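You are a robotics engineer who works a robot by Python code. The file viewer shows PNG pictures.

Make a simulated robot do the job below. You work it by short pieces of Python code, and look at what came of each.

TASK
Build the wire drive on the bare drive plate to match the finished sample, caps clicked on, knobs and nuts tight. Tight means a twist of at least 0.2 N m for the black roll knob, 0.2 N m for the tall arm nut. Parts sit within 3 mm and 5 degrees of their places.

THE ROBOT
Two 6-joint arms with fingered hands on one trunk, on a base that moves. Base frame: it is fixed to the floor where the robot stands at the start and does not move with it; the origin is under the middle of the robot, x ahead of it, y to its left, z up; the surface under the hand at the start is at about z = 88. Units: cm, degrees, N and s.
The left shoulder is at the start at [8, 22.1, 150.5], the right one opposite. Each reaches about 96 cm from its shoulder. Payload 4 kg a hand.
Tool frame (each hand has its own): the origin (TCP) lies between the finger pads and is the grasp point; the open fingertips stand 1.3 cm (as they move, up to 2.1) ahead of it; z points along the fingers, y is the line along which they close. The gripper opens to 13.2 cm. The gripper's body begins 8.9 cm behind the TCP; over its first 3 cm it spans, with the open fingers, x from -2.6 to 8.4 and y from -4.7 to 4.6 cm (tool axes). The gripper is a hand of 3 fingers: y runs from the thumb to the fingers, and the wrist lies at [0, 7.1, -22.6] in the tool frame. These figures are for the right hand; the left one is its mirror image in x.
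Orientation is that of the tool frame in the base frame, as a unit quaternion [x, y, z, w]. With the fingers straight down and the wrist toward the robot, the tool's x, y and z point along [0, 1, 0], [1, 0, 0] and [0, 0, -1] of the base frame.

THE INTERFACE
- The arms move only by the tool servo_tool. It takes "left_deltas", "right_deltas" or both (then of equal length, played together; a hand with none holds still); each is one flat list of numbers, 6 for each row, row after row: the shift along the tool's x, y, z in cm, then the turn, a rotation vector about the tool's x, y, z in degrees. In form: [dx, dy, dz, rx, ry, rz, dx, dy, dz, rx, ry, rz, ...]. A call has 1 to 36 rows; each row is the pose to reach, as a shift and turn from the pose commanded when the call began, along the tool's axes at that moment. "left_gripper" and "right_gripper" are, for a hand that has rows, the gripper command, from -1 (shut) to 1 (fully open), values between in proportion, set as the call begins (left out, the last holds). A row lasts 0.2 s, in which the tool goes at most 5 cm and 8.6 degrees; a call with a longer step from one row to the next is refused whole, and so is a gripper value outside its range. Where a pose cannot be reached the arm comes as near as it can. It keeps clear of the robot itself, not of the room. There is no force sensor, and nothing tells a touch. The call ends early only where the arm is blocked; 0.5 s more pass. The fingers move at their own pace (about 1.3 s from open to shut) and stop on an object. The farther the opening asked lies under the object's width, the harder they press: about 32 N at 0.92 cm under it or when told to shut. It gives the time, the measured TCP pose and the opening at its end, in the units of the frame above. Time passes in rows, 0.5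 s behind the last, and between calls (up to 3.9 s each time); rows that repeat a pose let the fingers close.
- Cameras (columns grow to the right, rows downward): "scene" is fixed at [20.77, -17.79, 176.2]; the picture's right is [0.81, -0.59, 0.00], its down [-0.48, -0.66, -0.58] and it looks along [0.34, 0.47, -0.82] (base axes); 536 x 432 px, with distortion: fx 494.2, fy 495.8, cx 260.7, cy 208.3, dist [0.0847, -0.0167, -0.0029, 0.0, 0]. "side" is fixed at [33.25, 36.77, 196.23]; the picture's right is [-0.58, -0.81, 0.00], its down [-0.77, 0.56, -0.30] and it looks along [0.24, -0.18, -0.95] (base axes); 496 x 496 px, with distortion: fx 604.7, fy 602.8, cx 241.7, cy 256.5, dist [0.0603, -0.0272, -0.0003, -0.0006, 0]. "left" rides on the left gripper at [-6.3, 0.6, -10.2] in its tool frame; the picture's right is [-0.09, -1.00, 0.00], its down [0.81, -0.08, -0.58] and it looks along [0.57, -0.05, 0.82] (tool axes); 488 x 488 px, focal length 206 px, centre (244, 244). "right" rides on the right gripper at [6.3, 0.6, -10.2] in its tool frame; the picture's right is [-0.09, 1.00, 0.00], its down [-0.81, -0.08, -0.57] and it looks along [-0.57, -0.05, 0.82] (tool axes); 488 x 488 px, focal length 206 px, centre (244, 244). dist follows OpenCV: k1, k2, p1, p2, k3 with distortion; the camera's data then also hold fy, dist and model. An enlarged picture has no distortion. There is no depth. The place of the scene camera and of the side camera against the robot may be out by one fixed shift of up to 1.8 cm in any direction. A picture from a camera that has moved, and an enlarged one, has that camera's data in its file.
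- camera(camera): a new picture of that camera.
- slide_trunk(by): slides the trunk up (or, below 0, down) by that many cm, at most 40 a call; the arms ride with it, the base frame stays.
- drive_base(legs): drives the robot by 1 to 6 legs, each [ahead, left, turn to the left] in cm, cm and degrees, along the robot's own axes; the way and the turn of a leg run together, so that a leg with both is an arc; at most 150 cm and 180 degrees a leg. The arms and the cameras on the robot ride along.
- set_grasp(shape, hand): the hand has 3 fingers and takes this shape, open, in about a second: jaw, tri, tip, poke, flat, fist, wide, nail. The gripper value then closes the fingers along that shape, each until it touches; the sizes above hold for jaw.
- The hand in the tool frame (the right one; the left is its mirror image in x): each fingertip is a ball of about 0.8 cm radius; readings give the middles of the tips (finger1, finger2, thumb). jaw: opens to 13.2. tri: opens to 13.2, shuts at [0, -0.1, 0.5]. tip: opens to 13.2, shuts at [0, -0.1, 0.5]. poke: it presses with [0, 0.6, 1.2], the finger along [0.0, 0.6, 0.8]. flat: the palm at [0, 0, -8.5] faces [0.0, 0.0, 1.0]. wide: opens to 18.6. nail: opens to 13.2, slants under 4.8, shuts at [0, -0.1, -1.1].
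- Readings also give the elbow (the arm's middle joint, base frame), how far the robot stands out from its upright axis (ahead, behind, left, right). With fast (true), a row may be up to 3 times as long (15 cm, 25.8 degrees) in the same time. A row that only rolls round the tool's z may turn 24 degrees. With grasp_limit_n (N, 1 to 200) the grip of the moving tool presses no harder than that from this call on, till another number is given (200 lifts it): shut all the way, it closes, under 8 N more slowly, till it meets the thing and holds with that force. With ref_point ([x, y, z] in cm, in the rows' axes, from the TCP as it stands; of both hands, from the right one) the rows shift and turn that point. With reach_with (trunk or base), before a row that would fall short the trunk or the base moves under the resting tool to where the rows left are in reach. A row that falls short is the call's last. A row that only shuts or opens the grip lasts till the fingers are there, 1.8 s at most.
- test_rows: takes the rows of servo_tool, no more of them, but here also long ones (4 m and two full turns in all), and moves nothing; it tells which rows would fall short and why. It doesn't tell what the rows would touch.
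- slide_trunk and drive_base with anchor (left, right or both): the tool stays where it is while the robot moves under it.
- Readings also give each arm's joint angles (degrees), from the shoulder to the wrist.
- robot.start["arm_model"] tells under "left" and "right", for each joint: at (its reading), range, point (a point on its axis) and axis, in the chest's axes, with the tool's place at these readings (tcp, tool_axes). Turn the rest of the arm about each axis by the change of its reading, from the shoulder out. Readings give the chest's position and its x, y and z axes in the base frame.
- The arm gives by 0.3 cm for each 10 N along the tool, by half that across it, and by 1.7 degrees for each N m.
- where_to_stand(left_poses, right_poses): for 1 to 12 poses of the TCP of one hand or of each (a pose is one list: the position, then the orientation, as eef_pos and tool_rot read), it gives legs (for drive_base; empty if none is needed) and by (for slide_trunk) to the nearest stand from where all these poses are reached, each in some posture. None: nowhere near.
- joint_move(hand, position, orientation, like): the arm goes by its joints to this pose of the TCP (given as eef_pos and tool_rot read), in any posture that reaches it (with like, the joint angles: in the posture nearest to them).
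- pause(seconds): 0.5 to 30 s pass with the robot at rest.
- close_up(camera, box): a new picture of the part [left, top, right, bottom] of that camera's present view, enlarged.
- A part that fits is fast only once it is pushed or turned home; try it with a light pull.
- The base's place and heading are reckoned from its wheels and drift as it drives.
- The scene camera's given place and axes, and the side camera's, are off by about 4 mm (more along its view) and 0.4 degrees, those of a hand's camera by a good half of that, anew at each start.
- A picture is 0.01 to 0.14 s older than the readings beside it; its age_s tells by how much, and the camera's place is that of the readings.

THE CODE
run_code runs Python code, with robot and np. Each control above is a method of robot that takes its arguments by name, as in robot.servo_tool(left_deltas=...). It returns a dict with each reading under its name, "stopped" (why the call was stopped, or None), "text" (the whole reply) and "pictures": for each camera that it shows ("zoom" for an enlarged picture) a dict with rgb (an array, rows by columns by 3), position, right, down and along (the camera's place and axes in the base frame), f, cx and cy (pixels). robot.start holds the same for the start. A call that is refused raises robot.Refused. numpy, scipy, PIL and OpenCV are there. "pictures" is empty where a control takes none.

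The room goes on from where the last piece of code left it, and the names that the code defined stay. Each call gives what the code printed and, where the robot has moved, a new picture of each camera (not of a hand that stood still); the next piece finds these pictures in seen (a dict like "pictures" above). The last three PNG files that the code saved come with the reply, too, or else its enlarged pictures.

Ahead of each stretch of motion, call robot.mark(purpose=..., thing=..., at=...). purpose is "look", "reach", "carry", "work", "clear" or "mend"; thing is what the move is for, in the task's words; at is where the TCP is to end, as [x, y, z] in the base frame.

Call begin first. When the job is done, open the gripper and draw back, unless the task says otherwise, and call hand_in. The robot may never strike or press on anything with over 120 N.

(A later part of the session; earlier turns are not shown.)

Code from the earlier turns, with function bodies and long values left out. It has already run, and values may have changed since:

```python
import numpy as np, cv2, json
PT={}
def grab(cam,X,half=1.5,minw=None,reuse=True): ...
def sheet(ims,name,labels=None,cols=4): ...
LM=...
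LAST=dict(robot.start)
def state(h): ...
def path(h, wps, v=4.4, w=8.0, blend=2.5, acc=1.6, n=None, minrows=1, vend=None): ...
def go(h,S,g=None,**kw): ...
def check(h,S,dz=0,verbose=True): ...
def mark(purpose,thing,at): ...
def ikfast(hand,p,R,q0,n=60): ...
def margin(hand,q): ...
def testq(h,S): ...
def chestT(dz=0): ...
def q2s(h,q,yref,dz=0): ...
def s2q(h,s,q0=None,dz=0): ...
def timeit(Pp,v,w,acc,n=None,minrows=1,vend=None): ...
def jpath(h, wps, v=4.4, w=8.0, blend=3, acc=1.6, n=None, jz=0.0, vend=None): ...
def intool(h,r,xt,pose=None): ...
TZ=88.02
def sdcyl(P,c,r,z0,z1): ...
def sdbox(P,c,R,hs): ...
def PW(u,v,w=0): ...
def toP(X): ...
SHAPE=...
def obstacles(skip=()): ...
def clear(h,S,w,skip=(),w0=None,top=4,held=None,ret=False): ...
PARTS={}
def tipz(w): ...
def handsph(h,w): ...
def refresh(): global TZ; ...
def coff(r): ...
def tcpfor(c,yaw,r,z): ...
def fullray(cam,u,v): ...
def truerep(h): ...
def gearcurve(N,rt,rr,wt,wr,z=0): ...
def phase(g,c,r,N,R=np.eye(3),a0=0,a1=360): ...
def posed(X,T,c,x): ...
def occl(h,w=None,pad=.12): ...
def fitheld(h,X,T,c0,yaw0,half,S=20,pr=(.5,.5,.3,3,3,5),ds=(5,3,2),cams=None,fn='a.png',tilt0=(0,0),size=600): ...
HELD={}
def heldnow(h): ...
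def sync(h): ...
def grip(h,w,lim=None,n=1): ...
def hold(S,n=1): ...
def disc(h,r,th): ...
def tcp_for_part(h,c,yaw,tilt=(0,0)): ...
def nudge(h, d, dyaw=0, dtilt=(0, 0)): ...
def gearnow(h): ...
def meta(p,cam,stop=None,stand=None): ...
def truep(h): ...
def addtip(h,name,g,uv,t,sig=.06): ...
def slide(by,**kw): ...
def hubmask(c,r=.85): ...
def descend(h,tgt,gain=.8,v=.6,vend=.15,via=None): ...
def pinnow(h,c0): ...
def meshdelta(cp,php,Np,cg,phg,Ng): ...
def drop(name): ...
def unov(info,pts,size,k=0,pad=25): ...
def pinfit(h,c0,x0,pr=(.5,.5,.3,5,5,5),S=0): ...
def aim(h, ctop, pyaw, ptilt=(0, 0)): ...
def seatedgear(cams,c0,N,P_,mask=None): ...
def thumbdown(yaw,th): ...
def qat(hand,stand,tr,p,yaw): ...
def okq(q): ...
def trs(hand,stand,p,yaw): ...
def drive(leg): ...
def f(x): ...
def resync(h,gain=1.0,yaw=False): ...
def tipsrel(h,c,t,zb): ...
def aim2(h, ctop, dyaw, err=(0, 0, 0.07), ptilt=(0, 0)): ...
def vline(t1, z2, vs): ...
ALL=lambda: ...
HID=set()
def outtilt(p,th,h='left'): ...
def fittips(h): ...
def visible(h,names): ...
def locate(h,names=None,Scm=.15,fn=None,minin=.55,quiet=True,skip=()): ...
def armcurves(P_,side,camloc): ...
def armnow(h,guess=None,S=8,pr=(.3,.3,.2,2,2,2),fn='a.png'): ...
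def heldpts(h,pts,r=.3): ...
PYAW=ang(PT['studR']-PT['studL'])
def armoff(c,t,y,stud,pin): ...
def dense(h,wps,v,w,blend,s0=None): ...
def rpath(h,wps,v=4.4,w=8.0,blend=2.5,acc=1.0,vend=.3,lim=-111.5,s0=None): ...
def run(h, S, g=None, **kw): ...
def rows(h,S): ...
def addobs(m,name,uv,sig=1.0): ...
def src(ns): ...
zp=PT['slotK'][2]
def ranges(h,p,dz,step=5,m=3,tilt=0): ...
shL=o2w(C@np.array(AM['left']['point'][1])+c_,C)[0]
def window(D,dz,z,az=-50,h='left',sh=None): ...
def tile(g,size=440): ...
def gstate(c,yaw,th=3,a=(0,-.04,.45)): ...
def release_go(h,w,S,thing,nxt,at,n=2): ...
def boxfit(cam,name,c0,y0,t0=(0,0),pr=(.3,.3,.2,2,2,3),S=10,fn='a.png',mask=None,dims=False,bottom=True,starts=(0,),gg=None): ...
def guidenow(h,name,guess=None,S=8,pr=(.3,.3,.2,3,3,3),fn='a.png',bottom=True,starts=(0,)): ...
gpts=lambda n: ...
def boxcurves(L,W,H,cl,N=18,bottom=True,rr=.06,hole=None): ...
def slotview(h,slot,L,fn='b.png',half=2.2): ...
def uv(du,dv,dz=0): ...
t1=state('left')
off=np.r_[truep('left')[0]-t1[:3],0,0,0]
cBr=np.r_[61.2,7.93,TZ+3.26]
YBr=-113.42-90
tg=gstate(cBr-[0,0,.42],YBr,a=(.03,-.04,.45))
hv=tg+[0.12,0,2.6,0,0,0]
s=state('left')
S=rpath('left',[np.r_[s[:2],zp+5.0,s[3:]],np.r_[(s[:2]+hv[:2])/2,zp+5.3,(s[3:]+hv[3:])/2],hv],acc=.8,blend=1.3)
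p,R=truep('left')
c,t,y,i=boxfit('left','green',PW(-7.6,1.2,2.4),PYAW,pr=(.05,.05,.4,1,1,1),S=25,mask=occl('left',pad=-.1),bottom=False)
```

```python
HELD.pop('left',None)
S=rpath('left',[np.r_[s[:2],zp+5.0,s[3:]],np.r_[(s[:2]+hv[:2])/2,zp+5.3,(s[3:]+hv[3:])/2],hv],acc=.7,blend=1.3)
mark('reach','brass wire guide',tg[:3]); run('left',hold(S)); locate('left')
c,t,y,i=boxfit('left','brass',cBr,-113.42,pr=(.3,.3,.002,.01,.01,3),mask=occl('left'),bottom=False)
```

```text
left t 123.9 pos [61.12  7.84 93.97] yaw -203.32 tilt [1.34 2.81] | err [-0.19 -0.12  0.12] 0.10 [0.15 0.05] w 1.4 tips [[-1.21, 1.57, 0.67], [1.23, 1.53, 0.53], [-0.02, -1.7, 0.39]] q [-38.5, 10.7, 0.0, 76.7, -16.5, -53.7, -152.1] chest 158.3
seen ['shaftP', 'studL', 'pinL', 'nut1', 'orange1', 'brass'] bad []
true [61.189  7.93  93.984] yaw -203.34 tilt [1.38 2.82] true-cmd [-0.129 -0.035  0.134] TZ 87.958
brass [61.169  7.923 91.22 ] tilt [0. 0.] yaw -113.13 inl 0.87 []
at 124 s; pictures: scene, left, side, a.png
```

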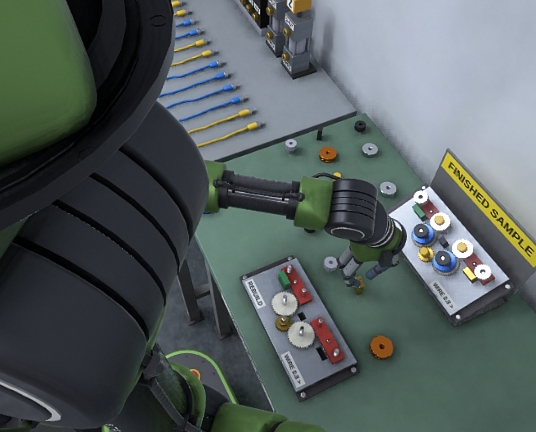

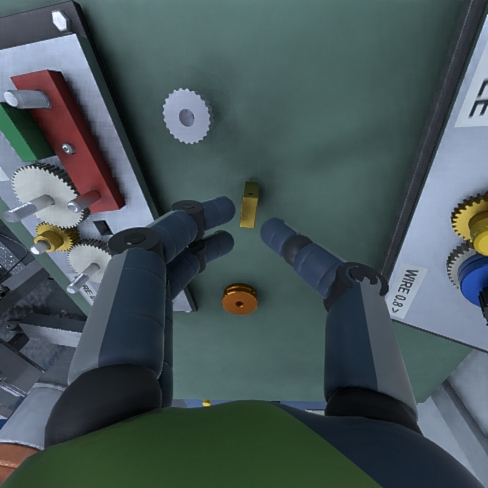

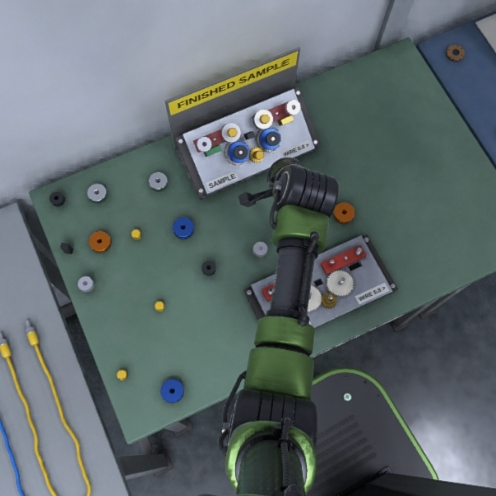

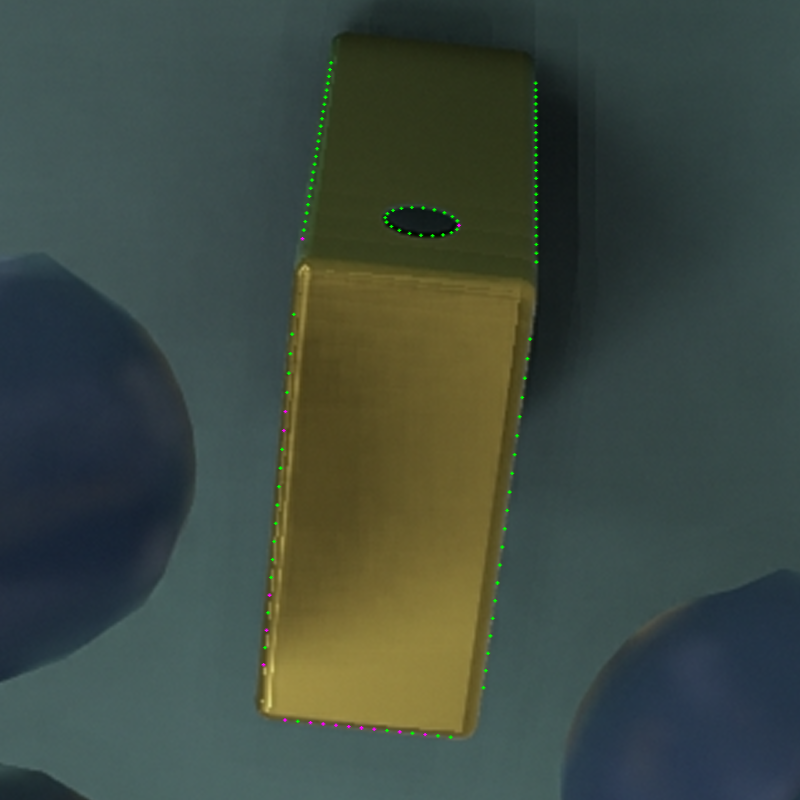

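```python
cBr=c.copy(); YBr=y-90
tg=gstate(cBr-[0,0,.38],YBr,a=(.03,-.04,.45)); S=descend('left',tg,gain=.9,v=.8,via=state('left')[2]-.8); print(S.round(2)); clear('left',S,2.6)
go('left',S,2.6); grip('left',0,10,n=6); drop('brass'); locate('left')
c,t,y,i=guidenow('left','brass',(cBr,np.zeros(2),YBr+90),pr=(.3,.3,.02,3,3,4),bottom=False,starts=(-3,0,3))
```

```text
[[  61.31    7.97   93.58 -203.32    1.19    2.75]
 [  61.28    7.99   93.   -203.15    1.19    2.75]
 [  61.28    7.99   92.4  -203.13    1.19    2.75]
 [  61.28    7.99   91.91 -203.13    1.19    2.75]
 [  61.28    7.99   91.55 -203.13    1.19    2.75]
 [  61.28    7.99   91.3  -203.13    1.19    2.75]
 [  61.28    7.99   91.17 -203.13    1.19    2.75]]
clear [(0.69, 'brass', (4, 29)), (1.83, 'table', (6, 44)), (2.19, 'nut1', (6, 26)), (3.72, 'sampleparts', (6, 34))]
left t 125.6 pos [61.02  7.84 91.31] yaw -203.32 tilt [1.34 2.8 ] | err [-0.26 -0.15  0.14] -0.18 [0.15 0.05] w 2.42 tips [[-1.2, 2.16, 0.6], [1.21, 2.11, 0.62], [0.05, -2.18, 0.4]] q [-38.6, 11.4, 0.0, 71.3, -17.6, -49.2, -150.2] chest 158.3
left t 127.7 pos [61.02  7.83 91.29] yaw -203.32 tilt [1.34 2.8 ] | err [-0.26 -0.16  0.12] -0.18 [0.15 0.05] w 0.61 tips [[-1.21, 1.03, 0.58], [1.24, 1.06, 0.44], [-0.05, -1.26, 0.4]] q [-38.6, 11.4, 0.0, 71.2, -17.6, -49.1, -150.2] chest 158.3
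seen ['shaftR', 'pinL', 'nut1', 'orange1'] bad []
true [61.068  7.946 91.301] yaw -203.31 tilt [1.34 2.82] true-cmd [-0.215 -0.042  0.13 ] TZ 87.960
brass [61.101  7.945 91.248] tilt [ 0.01 -2.14] yaw -115.66 inl 0.76 []
 in tool [-0.012 -0.034  0.051] rel [ 5.06 -0.85  2.32] bottom [61.223  7.946 87.99 ] plate uvw [-0.975 14.128 -1.56 ] tips [[-1.15, -1.15, -0.45], [1.3, -1.07, -0.27], [-0.08, 1.19, -0.46]]
at 128 s; pictures: scene, left, side, a.png
```

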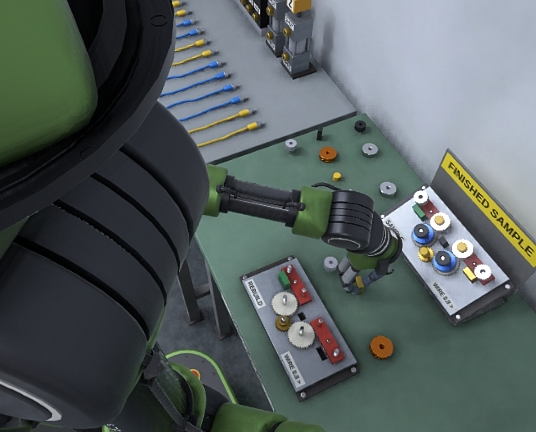

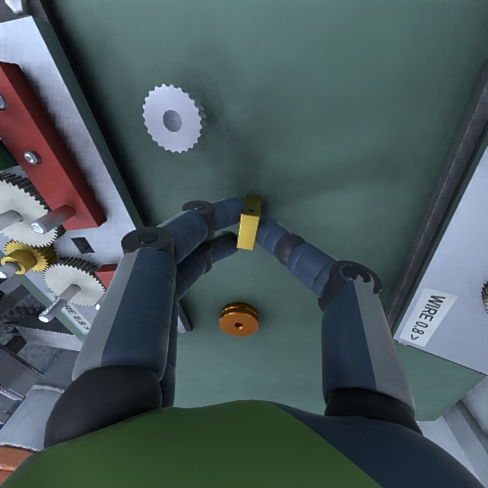

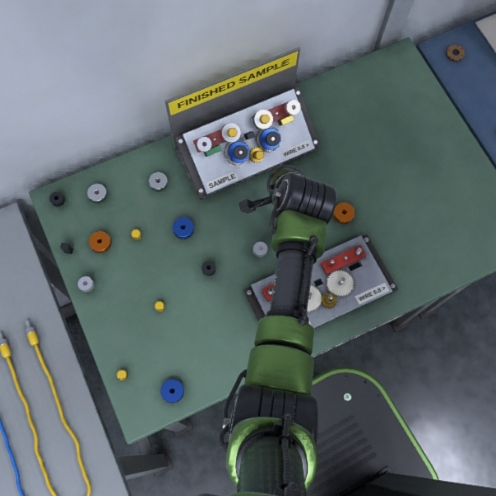

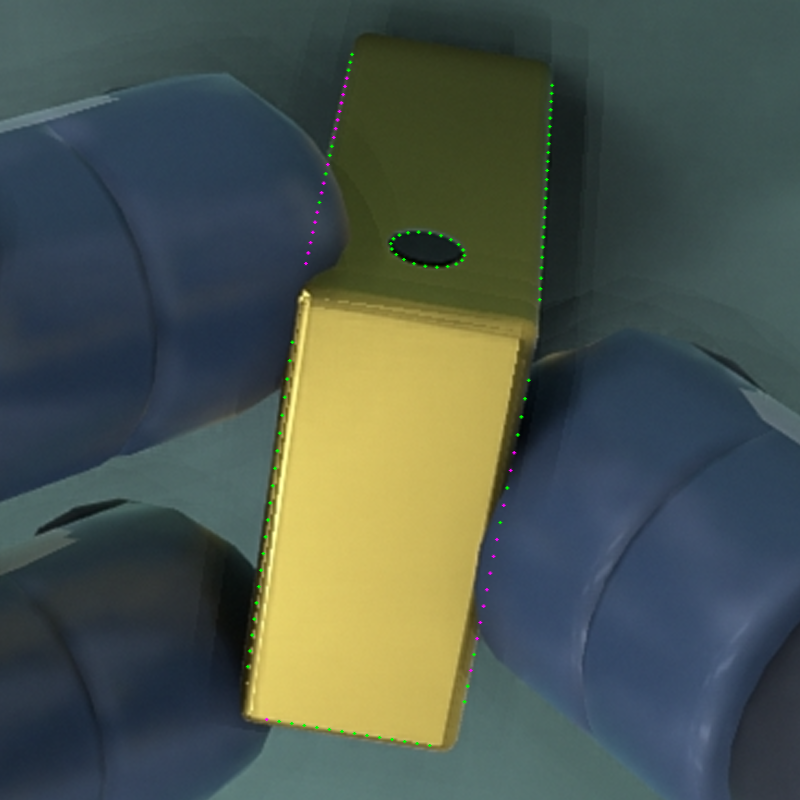

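```python
t1=aim2('left',PW(7.6,1.17,3.26+1.35),PYAW-y,err=(-.1,-.02,.15),ptilt=(0,-.8)); print(t1.round(2))
s=state('left'); S=rpath('left',[np.r_[s[:2],s[2]+3.8,s[3:]],np.r_[52,2.8,zp+6.7,(s[3:]*.35+t1[3:]*.65)],np.r_[t1[:2],zp+6.5,t1[3:]],t1],acc=.8,blend=1.6)
print(S.round(2)); check('left',S); r=clear('left',S,.65,held=heldpts('left',gpts('brass')))
mark('carry','brass wire guide',np.r_[t1[:2],zp+2.5])
```

```text
[  46.95    1.97   94.06 -188.52    0.02    4.33]
[[  61.28    7.99   91.7  -203.13    1.19    2.75]
 [  61.28    7.99   92.93 -203.13    1.19    2.75]
 [  60.83    7.74   94.74 -202.67    1.15    2.8 ]
 [  58.63    6.51   95.34 -200.42    0.97    3.05]
 [  56.35    5.23   95.65 -198.08    0.79    3.3 ]
 [  54.3     4.08   95.94 -195.98    0.62    3.53]
 [  52.44    3.12   96.16 -194.09    0.46    3.73]
 [  50.69    2.59   96.2  -192.3     0.32    3.93]
 [  49.14    2.33   96.14 -190.73    0.19    4.09]
 [  47.85    2.12   96.09 -189.43    0.09    4.24]
 [  47.04    1.99   95.56 -188.6     0.02    4.33]
 [  46.95    1.97   94.8  -188.52    0.02    4.33]
 [  46.95    1.97   94.3  -188.52    0.02    4.33]
 [  46.95    1.97   94.06 -188.52    0.02    4.33]]
rows 14 ikerr 0.01 margin 20.2 qmin [ -59.    7.    0.   71.  -31.  -72. -152.] qmax [ -38.   12.    0.   85.  -16.  -49. -117.] qend [ -59.    8.    0.   81.  -31.  -70. -117.]
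clear [(0.27, 'arm2', (13, 68)), (0.4, 'table', (0, 65)), (0.66, 'studR', (9, 68)), (0.91, 'pinR', (13, 56))]
at 128 s; pictures: none, as the robot has not moved
```

```python
run('left',hold(S)); locate('left'); c,t,y,i=guidenow('left','brass',starts=(-1,0,1))
```

```text
left t 130.8 pos [46.66  1.91 94.16] yaw -188.75 tilt [0.43 4.29] | err [-0.29 -0.06  0.1 ] -0.23 [ 0.41 -0.04] w 0.6 tips [[-1.21, 1.03, 0.58], [1.24, 1.06, 0.44], [-0.05, -1.26, 0.4]] q [-59.5, 7.4, 0.0, 81.4, -31.5, -70.6, -116.1] chest 158.3
seen ['slotK', 'slotB', 'shaftR', 'shaftP', 'pinR', 'orange1'] bad [('slotB', np.float64(0.079))]
true [46.766  1.953 94.18 ] yaw -188.62 tilt [0.37 4.28] true-cmd [-0.19  -0.022  0.116] TZ 87.961
brass [46.801  1.986 94.177] tilt [-0.88 -0.79] yaw -100.92 inl 0.80 []
 in tool [-0.039 -0.031 -0.   ] rel [5.21 0.37 2.33] bottom [46.847  1.937 90.918] plate uvw [7.631 1.137 1.367] tips [[-1.13, -1.16, -0.47], [1.32, -1.07, -0.35], [-0.06, 1.19, -0.51]]
at 131 s; pictures: scene, left, side, a.png
```

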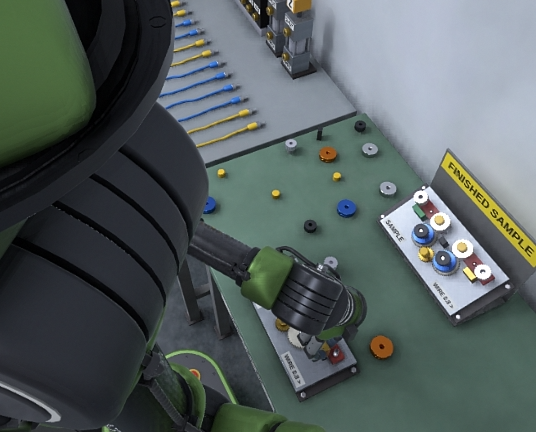

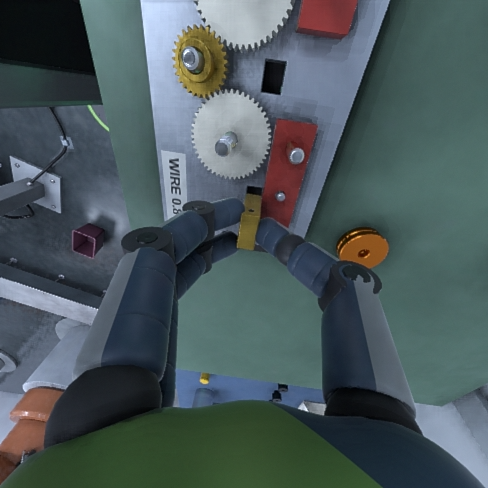

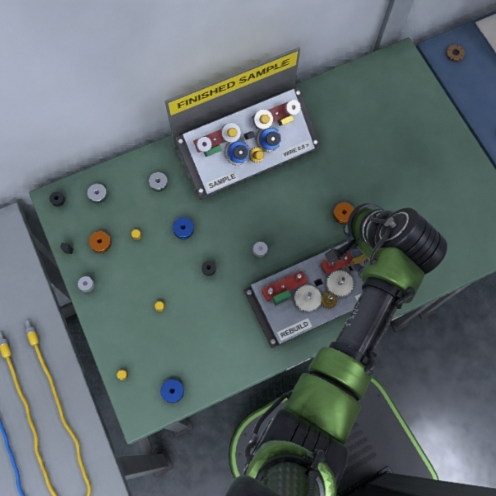

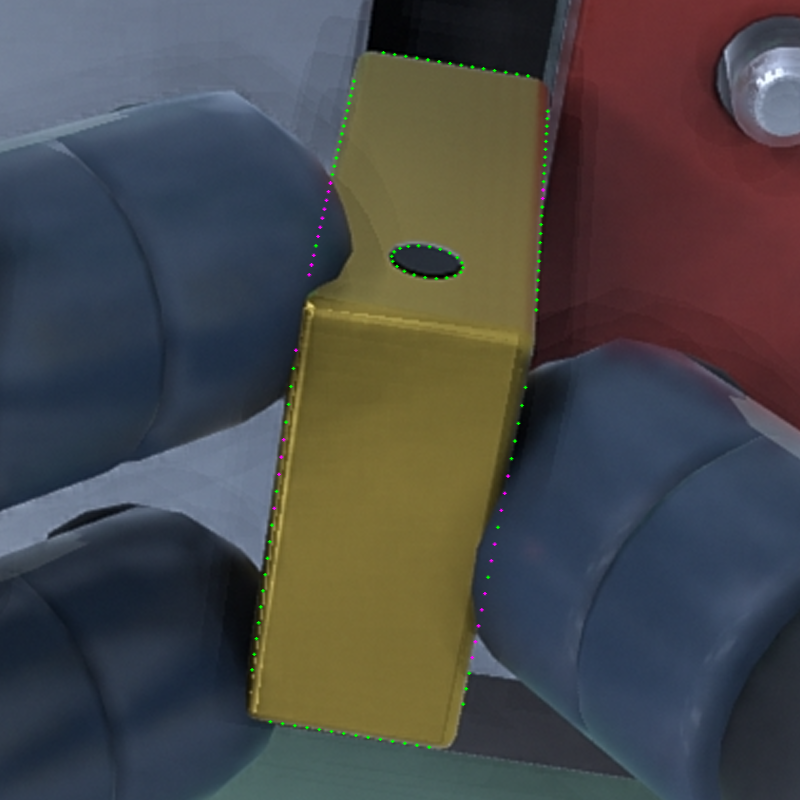

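```python
HID.add('slotB')
t1=aim('left',PW(7.59,1.22,3.26+.2),PYAW,ptilt=(-.3,-.2)); s=state('left'); print(s.round(3),t1.round(3))
S=path('left',[np.r_[t1[:2],s[2]-.35,t1[3:]],t1],v=.5,acc=.3,vend=.12,blend=.2); print(S.round(2)); off=np.r_[truep('left')[0]-s[:3],0,0,0]; clear('left',S+off,.65)
go('left',hold(S)); locate('left'); c,t,y,i=guidenow('left','brass'); slotview('left',7.6,2.48)
```

```text
[  46.956    1.975   94.063 -188.513    0.017    4.334] [  47.09     1.95    92.897 -188.413    0.587    4.929]
[[  47.03    1.96   93.86 -188.46    0.34    4.67]
 [  47.09    1.95   93.5  -188.41    0.59    4.93]
 [  47.09    1.95   93.21 -188.41    0.59    4.93]
 [  47.09    1.95   93.01 -188.41    0.59    4.93]
 [  47.09    1.95   92.9  -188.41    0.59    4.93]]
clear [(0.25, 'studR', (4, 43)), (1.07, 'pinR', (4, 44)), (1.08, 'arm2', (4, 44)), (1.39, 'gear2', (4, 29))]
left t 132.1 pos [46.99  1.96 93.01] yaw -188.58 tilt [0.63 4.93] | err [-0.1   0.01  0.12] -0.17 [0.05 0.  ] w 0.61 tips [[-1.21, 1.03, 0.58], [1.24, 1.06, 0.44], [-0.05, -1.26, 0.4]] q [-59.2, 8.0, 0.0, 78.7, -31.4, -69.1, -115.6] chest 158.3
seen ['slotK', 'shaftR', 'shaftP', 'pinR'] bad []
true [46.881  1.979 93.002] yaw -188.61 tilt [0.65 4.84] true-cmd [-0.207  0.029  0.105] TZ 87.961
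brass [46.917  1.997 92.964] tilt [-0.62 -0.38] yaw -100.86 inl 0.81 []
 in tool [-0.023 -0.036  0.035] rel [5.37 0.37 2.27] bottom [46.939  1.961 89.704] plate uvw [7.59  1.223 0.154] tips [[-1.15, -1.16, -0.43], [1.3, -1.08, -0.31], [-0.08, 1.18, -0.48]]
at 132 s; pictures: scene, left, side, a.png, b.png
```

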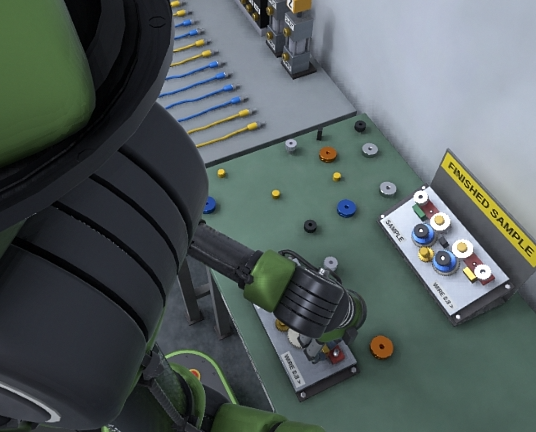

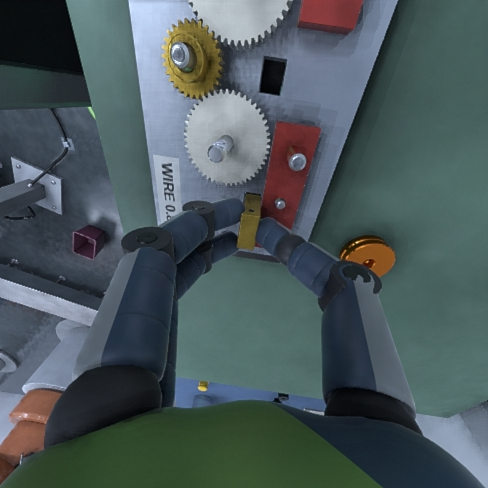

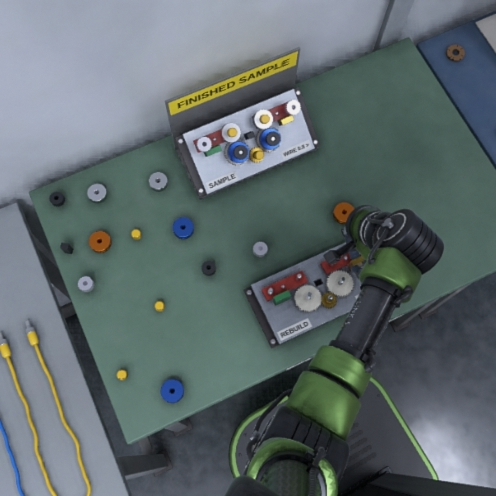

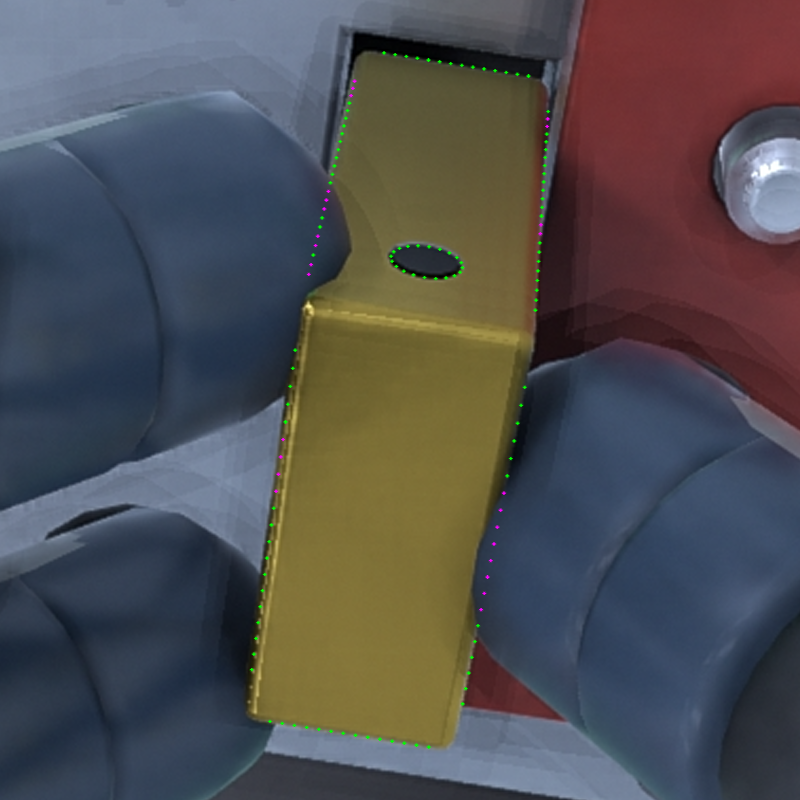

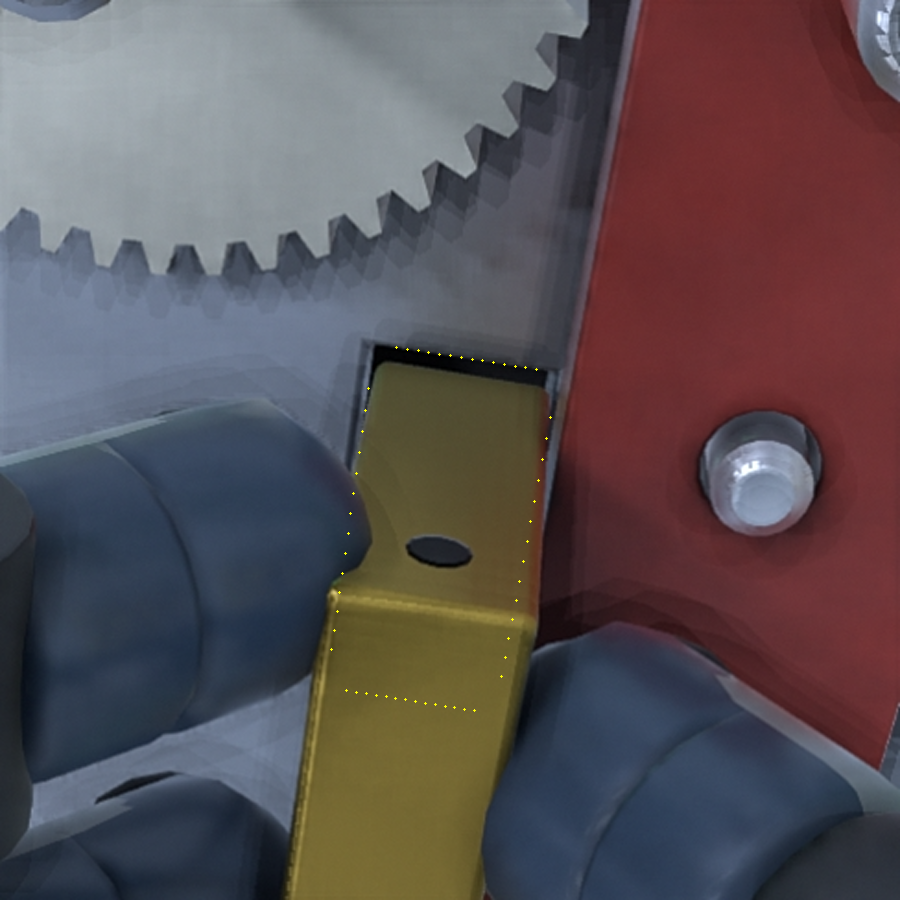

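```python
t1=state('left'); S=vline(t1,t1[2]-.88,[.12,.18,.25]); print(S[:,2].round(2))
go('left',hold(S)); locate('left'); c,t,y,i=guidenow('left','brass',bottom=False)
```

```text
[92.78 92.6  92.35 92.17 92.05 92.02]
left t 133.6 pos [46.87  2.   92.1 ] yaw -188.58 tilt [0.62 4.77] | err [-0.22  0.05  0.09] -0.17 [ 0.03 -0.16] w 0.61 tips [[-1.21, 1.03, 0.58], [1.24, 1.06, 0.44], [-0.05, -1.26, 0.4]] q [-59.3, 8.3, 0.0, 77.0, -31.8, -67.8, -114.6] chest 158.41
seen ['slotK', 'shaftR', 'shaftP', 'pinR'] bad []
true [46.845  1.996 92.158] yaw -188.59 tilt [0.58 4.74] true-cmd [-0.242  0.046  0.141] TZ 87.960
brass [46.877  2.021 92.134] tilt [-0.18 -0.29] yaw -100.80 inl 0.69 []
 in tool [-0.03  -0.03   0.021] rel [ 5.09 -0.1   2.22] bottom [46.894  2.011 88.874] plate uvw [ 7.55   1.17  -0.676] tips [[-1.14, -1.15, -0.46], [1.31, -1.07, -0.32], [-0.07, 1.19, -0.49]]
at 134 s; pictures: scene, left, side, a.png
```

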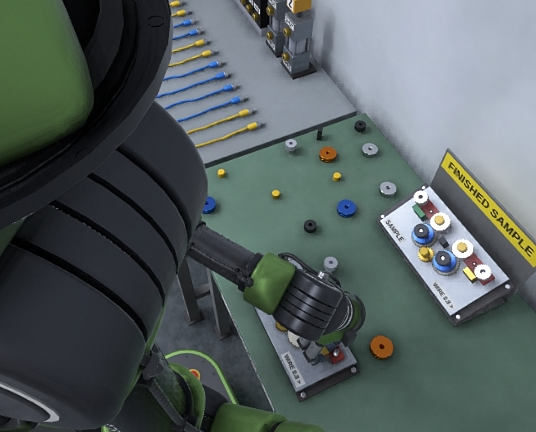

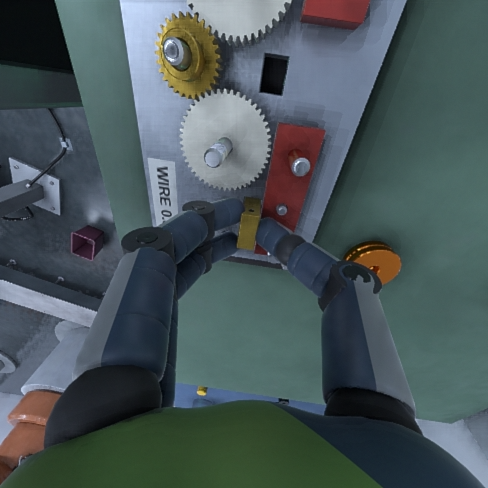

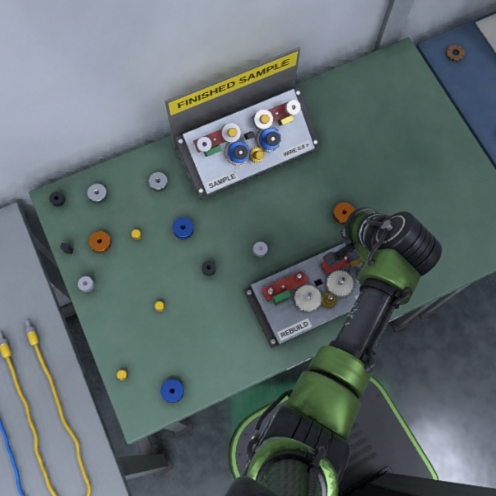

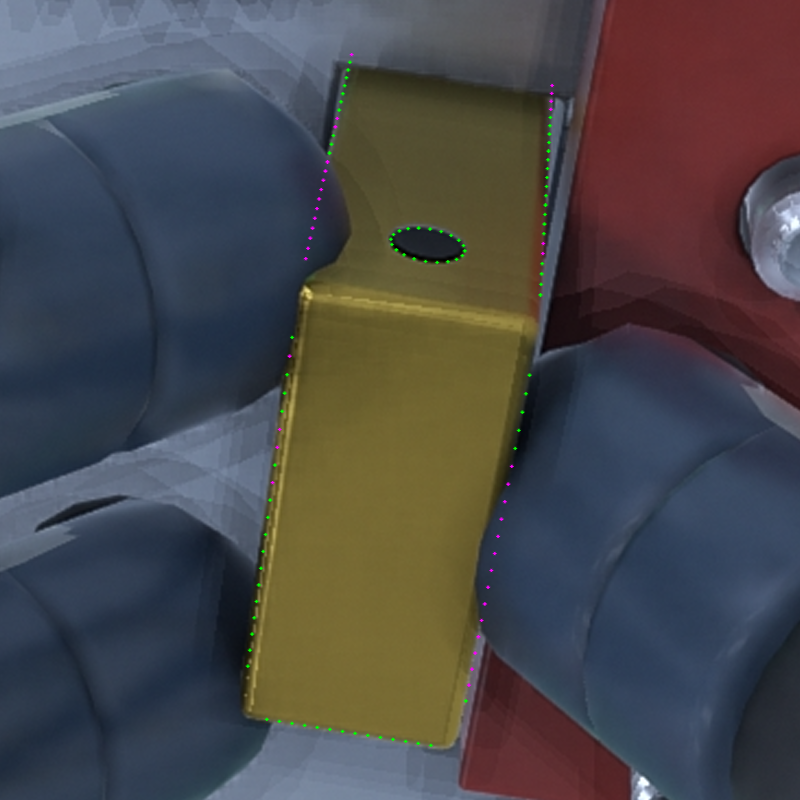

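```python
mark('clear','brass wire guide',state('left')[:3]); grip('left',1.55,200,n=1); HELD.pop('left',None)
PARTS['brass']=dict(c=PW(7.6,1.2,-1),yaw=PYAW)
locate('left'); c,t,y,i=boxfit('left','brass',PW(7.6,1.2,2.3),PYAW,pr=(.04,.04,.4,1,1,1),S=25,mask=occl('left',pad=-.1),bottom=False); print(toP(c))
print(LM['nut1'] if not callable(LM['nut1']) else 'fn'); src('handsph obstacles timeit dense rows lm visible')
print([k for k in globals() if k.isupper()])
```

```text
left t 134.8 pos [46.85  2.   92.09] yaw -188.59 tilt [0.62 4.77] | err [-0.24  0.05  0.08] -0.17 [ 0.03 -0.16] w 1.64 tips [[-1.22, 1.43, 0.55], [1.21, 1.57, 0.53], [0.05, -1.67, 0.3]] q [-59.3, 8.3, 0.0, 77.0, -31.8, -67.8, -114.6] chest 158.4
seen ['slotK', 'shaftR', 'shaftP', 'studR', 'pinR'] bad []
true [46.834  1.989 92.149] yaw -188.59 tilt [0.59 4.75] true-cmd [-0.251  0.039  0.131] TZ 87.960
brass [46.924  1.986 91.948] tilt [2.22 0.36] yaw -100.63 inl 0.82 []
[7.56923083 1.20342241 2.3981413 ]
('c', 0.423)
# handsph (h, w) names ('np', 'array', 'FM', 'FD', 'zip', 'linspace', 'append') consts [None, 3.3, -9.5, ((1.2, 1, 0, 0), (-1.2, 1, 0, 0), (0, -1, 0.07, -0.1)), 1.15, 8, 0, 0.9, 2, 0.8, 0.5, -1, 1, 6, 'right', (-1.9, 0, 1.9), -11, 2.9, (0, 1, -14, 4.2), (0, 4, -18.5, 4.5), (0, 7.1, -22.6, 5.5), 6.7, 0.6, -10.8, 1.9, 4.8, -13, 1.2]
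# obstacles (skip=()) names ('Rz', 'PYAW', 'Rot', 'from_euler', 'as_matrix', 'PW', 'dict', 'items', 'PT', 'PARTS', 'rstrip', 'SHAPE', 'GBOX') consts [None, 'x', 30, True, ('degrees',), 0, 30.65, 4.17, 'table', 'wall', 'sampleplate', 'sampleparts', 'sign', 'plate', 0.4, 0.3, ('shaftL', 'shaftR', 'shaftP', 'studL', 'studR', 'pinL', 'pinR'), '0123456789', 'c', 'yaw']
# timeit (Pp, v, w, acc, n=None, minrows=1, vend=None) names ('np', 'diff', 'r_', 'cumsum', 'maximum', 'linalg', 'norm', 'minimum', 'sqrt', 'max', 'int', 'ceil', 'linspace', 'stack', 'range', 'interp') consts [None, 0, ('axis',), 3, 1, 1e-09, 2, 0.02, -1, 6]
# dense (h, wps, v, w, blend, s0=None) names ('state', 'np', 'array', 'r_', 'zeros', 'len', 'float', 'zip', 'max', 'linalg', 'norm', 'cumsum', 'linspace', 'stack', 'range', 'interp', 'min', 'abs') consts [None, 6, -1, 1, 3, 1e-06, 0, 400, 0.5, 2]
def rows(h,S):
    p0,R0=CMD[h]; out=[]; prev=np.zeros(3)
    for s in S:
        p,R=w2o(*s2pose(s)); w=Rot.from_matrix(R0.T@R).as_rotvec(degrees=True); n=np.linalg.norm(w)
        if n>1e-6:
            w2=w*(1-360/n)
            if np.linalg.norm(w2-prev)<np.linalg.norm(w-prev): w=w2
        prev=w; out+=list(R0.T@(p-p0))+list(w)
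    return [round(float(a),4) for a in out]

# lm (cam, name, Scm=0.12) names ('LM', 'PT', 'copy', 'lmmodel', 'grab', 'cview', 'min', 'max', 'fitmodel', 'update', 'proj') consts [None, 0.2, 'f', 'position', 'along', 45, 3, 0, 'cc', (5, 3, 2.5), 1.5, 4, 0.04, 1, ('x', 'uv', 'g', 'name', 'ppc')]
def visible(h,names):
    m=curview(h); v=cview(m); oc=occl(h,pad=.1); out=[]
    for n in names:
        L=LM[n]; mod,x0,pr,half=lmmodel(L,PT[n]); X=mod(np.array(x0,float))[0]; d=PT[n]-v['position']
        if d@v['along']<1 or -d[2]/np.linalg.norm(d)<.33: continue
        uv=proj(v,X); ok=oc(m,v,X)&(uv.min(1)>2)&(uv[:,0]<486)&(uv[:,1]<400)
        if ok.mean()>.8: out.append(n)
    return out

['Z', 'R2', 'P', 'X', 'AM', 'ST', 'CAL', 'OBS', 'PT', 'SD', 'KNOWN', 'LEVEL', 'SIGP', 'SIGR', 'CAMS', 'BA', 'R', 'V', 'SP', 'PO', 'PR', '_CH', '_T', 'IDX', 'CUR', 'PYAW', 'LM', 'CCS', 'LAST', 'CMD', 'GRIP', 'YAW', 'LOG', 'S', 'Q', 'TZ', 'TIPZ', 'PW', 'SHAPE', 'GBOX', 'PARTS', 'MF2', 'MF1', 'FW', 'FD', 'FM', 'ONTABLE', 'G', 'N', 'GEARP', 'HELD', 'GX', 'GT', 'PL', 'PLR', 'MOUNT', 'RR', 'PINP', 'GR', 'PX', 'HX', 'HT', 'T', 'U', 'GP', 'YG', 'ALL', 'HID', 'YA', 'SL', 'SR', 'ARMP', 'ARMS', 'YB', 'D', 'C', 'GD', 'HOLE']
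at 135 s; pictures: scene, left, side, a.png
```

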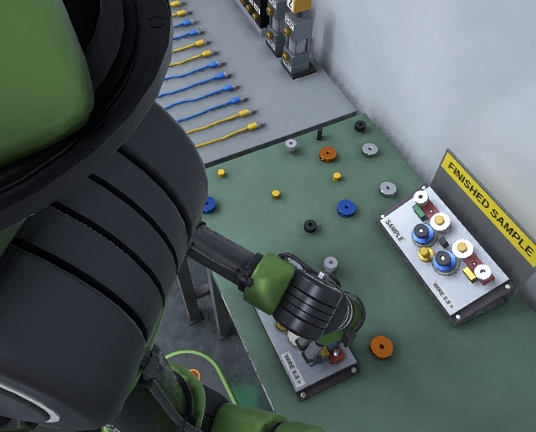

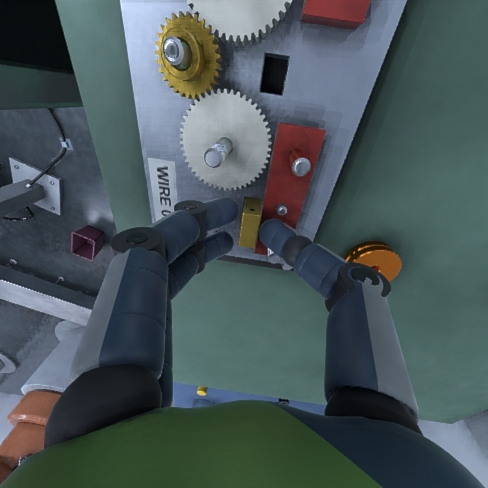

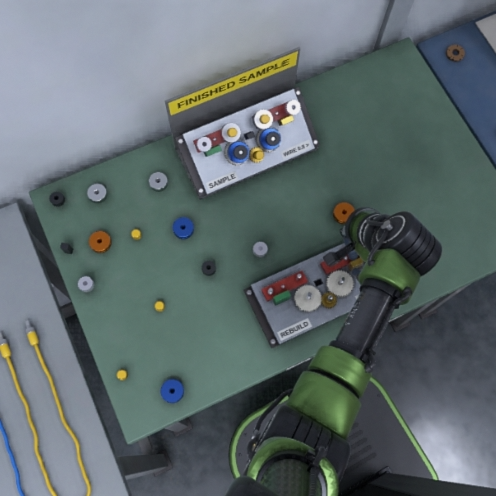

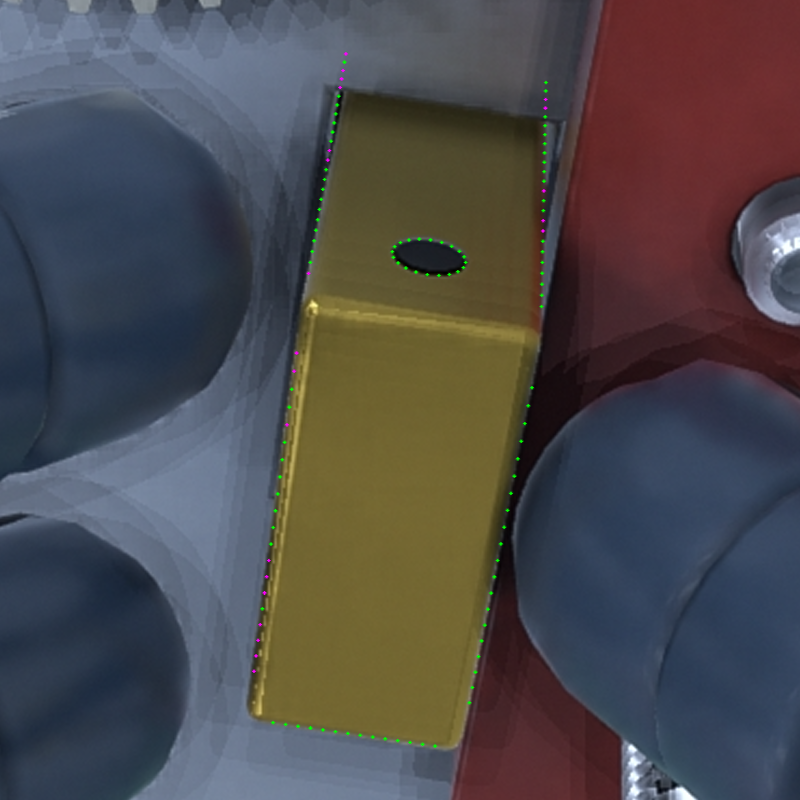

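```python
for rows_ in ([1,0,0,0,0,20, 30,0,0,0,0,20],[0,0,0,0,0,20, 30,0,0,0,0,20],[0,0,0,1,0,20, 30,0,0,0,0,20]):
    try: robot.servo_tool(left_deltas=rows_); print('ran?!')
    except robot.Refused as e: print(e)
def screwrows(axis,z,y0,y1,dz=0,th=2,a=(0,.15,.45),step=10):
    n=int(np.ceil(abs(y1-y0)/step)); return np.array([gstate(np.r_[axis[:2],z+dz*k/n],y0+(y1-y0)*k/n,th,a) for k in range(n+1)])
def qs(h,S,dz=0):
    out=[];q=None
    for s_ in S:
        q,e=s2q(h,s_,q,dz); out.append(np.r_[q,e])
    return np.array(out)
for w_ in(5.3,4.3,3.55):
  for th in(2,3):
    Q=qs('left',screwrows(PT['studR'],zp+w_,110,-230,th=th)); print(w_,th,'j4min',Q[:,3].min().round(),'j6min',Q[:,5].min().round(1),'j7',Q[[0,-1],6].round(),'e',Q[:,7].max().round(2))
```

```text
row 1 steps farther than a row can; nothing moved
row 2 steps farther than a row can; nothing moved
row 2 steps farther than a row can; nothing moved
5.3 2 j4min 52.0 j6min -118.8 j7 [ 165. -166.] e 0.01
5.3 3 j4min 54.0 j6min -118.6 j7 [ 166. -166.] e 0.01
4.3 2 j4min 49.0 j6min -116.6 j7 [ 165. -166.] e 0.01
4.3 3 j4min 51.0 j6min -116.4 j7 [ 165. -166.] e 0.01
3.55 2 j4min 47.0 j6min -114.9 j7 [ 165. -165.] e 0.01
3.55 3 j4min 49.0 j6min -114.8 j7 [ 165. -166.] e 0.01
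at 135 s; pictures: scene, side
```

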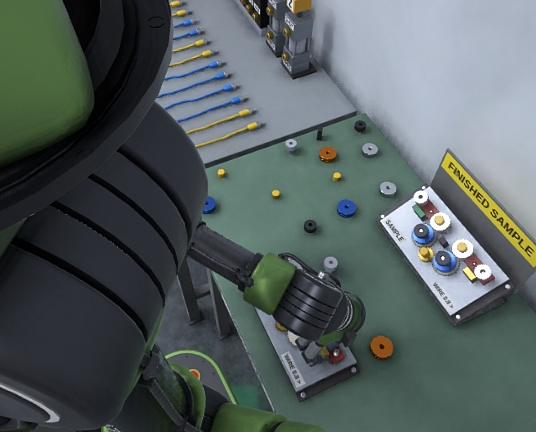

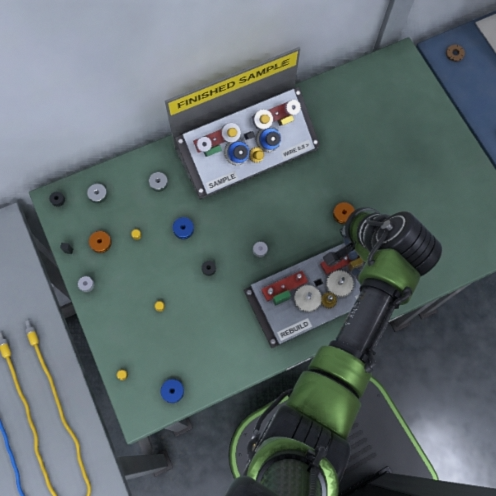

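```python
for sh_ in(.1,.2,.3,.5,.7):
    try: robot.servo_tool(left_deltas=[sh_,0,0,0,0,20, 30,0,0,0,0,20])
    except robot.Refused as e: print(sh_,e)
for tl_ in(2,4,6):
    try: robot.servo_tool(left_deltas=[0,0,0,tl_,0,20, 30,0,0,0,0,20])
    except robot.Refused as e: print('tilt',tl_,e)
az=-55
for th in(2,6,10,14):
    o=[]
    for D_ in(37,41,45,48,50,52,54,56):
        p=shL[:2]+D_*np.array([np.cos(np.radians(az)),np.sin(np.radians(az))])
        q,e=s2q('left',gstate(np.r_[p,zp+4.0],az,th,(0,.15,.45)))
        o.append((D_,int(q[3]),round(float(q[5]),1)) if e<.1 else (D_,None))
    print(th,o)
```

```text
0.1 row 2 steps farther than a row can; nothing moved
0.2 row 2 steps farther than a row can; nothing moved
0.3 row 1 steps farther than a row can; nothing moved
0.5 row 1 steps farther than a row can; nothing moved
0.7 row 1 steps farther than a row can; nothing moved
tilt 2 row 2 steps farther than a row can; nothing moved
tilt 4 row 2 steps farther than a row can; nothing moved
tilt 6 row 1 steps farther than a row can; nothing moved
2 [(37, 79, -125.8), (41, 70, -123.5), (45, 59, -120.1), (48, 49, -116.3), (50, 40, -112.5), (52, 26, -106.2), (54, None), (56, None)]
6 [(37, 83, -123.0), (41, 75, -121.2), (45, 65, -118.4), (48, 56, -115.3), (50, 49, -112.5), (52, 39, -108.7), (54, 25, -102.1), (56, None)]
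10 [(37, 87, -120.0), (41, 79, -118.5), (45, 70, -116.2), (48, 62, -113.6), (50, 55, -111.4), (52, 48, -108.5), (54, 39, -104.6), (56, 23, -97.4)]
14 [(37, 90, -116.6), (41, 83, -115.5), (45, 74, -113.5), (48, 67, -111.4), (50, 61, -109.6), (52, 55, -107.3), (54, 47, -104.3), (56, 37, -100.1)]
at 135 s; pictures: scene, side
```

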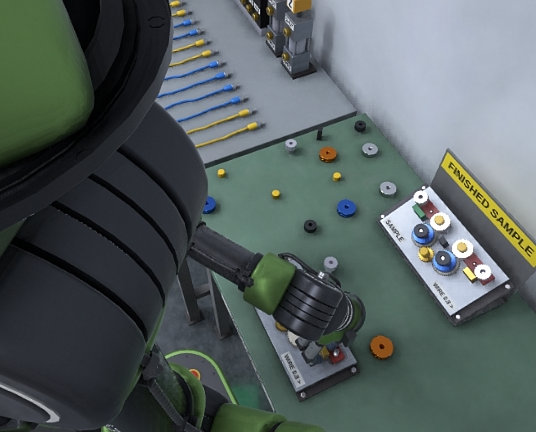

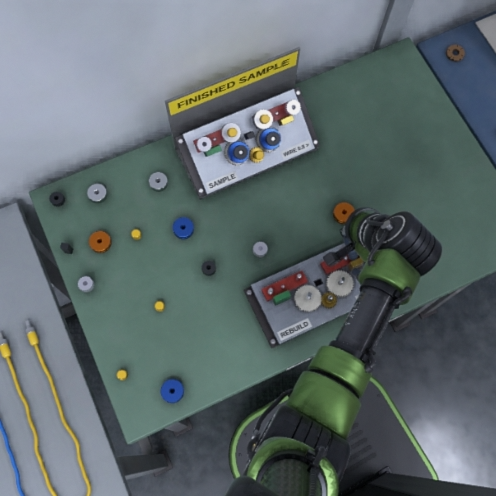

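```python
for w_ in(6.3,5.5,4.5,3.55):
    S_=screwrows(PT['studR'],zp+w_-.45,-60,-235,th=2,step=2.5); Q=qs('left',S_); ok=(Q[:,5]>-113)&(Q[:,6]>-168); print(w_,S_[ok,3][[0,-1]])
cN=PT['nut1'].copy(); print(cN,cN[2]-TZ,SHAPE.get('nut'))
YN=-140; AN=(0,.15,.45)
tg=gstate(cN-[0,0,.5],YN,2,AN); hv=tg+[0.15,0,2.5,0,0,0]; s=state('left')
S=rpath('left',[np.r_[s[:2],zp+5.2,s[3:]],np.r_[(s[:2]+hv[:2])/2,zp+5.6,(s[3:]+hv[3:])/2],hv],acc=.7,blend=1.3); print(S.round(2)); off=np.r_[truep('left')[0]-s[:3],0,0,0]; clear('left',S+off,1.6,top=6); check('left',S); clear('left',[tg],4.2)
```

```text
6.3 [-105. -230.]
5.5 [-100. -230.]
4.5 [ -90. -230.]
3.55 [ -77.5 -230. ]
[59.54072652 14.46875113 90.97496664] 3.015120455412685 [(0.7, 0, 1.5), (1.35, 1.5, 3)]
[[  47.08    1.95   92.53 -188.42    0.59    4.93]
 [  47.09    1.96   93.75 -188.38    0.59    4.93]
 [  47.8     2.66   94.8  -185.7     0.48    4.74]
 [  49.04    3.89   94.88 -180.97    0.3     4.41]
 [  50.61    5.44   94.98 -175.02    0.07    3.99]
 [  52.16    6.98   95.08 -169.13   -0.16    3.58]
 [  53.57    8.38   95.09 -163.77   -0.36    3.2 ]
 [  54.83    9.63   94.78 -158.96   -0.55    2.86]
 [  55.95   10.75   94.47 -154.69   -0.72    2.56]
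 [  56.93   11.72   94.21 -150.96   -0.86    2.3 ]
 [  57.77   12.55   93.98 -147.78   -0.98    2.08]
 [  58.47   13.24   93.79 -145.14   -1.09    1.89]
 [  59.02   13.78   93.64 -143.04   -1.17    1.75]
 [  59.43   14.19   93.53 -141.48   -1.23    1.64]
 [  59.69   14.45   93.45 -140.47   -1.27    1.57]
 [  59.82   14.58   93.42 -140.     -1.29    1.53]]
clear [(0.16, 'brass', (0, 44)), (0.22, 'studR', (0, 43)), (0.62, 'pinR', (0, 44)), (0.7, 'arm2', (0, 44)), (1.06, 'gear2', (0, 29)), (1.13, 'shaftR', (3, 29))]
rows 16 ikerr 0.01 margin 30.7 qmin [ -58.    7.    0.   77.  -38.  -84. -117.] qmax [-38.  10.   0.  83. -31. -68. -91.] qend [-38.  10.   0.  77. -38. -84. -91.]
clear [(0.85, 'nut1', (0, 29)), (1.59, 'table', (0, 44)), (1.96, 'plate', (0, 29)), (3.16, 'arm1', (0, 25))]
at 135 s; pictures: none, as the robot has not moved
```

```python
YN=-135; tg=gstate(cN-[0,0,.5],YN,2,AN); hv=tg+[0.15,0,2.5,0,0,0]
S=rpath('left',[np.r_[s[:2],zp+5.3,s[3:]],np.r_[(s[:2]+hv[:2])/2,zp+5.7,(s[3:]+hv[3:])/2],hv],acc=.8,blend=1.3)
mark('reach','tall arm nut',tg[:3]); run('left',hold(S)); locate('left',fn='b.png')
ims=[tile(grab(c_,cN-[0,0,1.2],2.4,reuse=False),480) for c_ in('left','scene')]; sheet(ims,'a.png')
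```

```text
left t 138.4 pos [59.69 14.36 93.46] yaw -135.50 tilt [-1.1   1.48] | err [-0.12 -0.23  0.04] -0.50 [0.31 0.07] w 1.52 tips [[-1.18, 1.62, 0.63], [1.21, 1.57, 0.53], [-0.01, -1.7, 0.42]] q [-39.2, 10.5, 0.0, 76.1, -38.1, -87.8, -87.3] chest 158.5
seen ['slotK', 'pinL', 'pinR', 'nut1', 'knob1', 'roller1', 'blue1'] bad []
true [59.673 14.431 93.542] yaw -135.45 tilt [-1.16  1.49] true-cmd [-0.135 -0.154  0.123] TZ 87.960
at 138 s; pictures: scene, left, side, b.png, a.png
```

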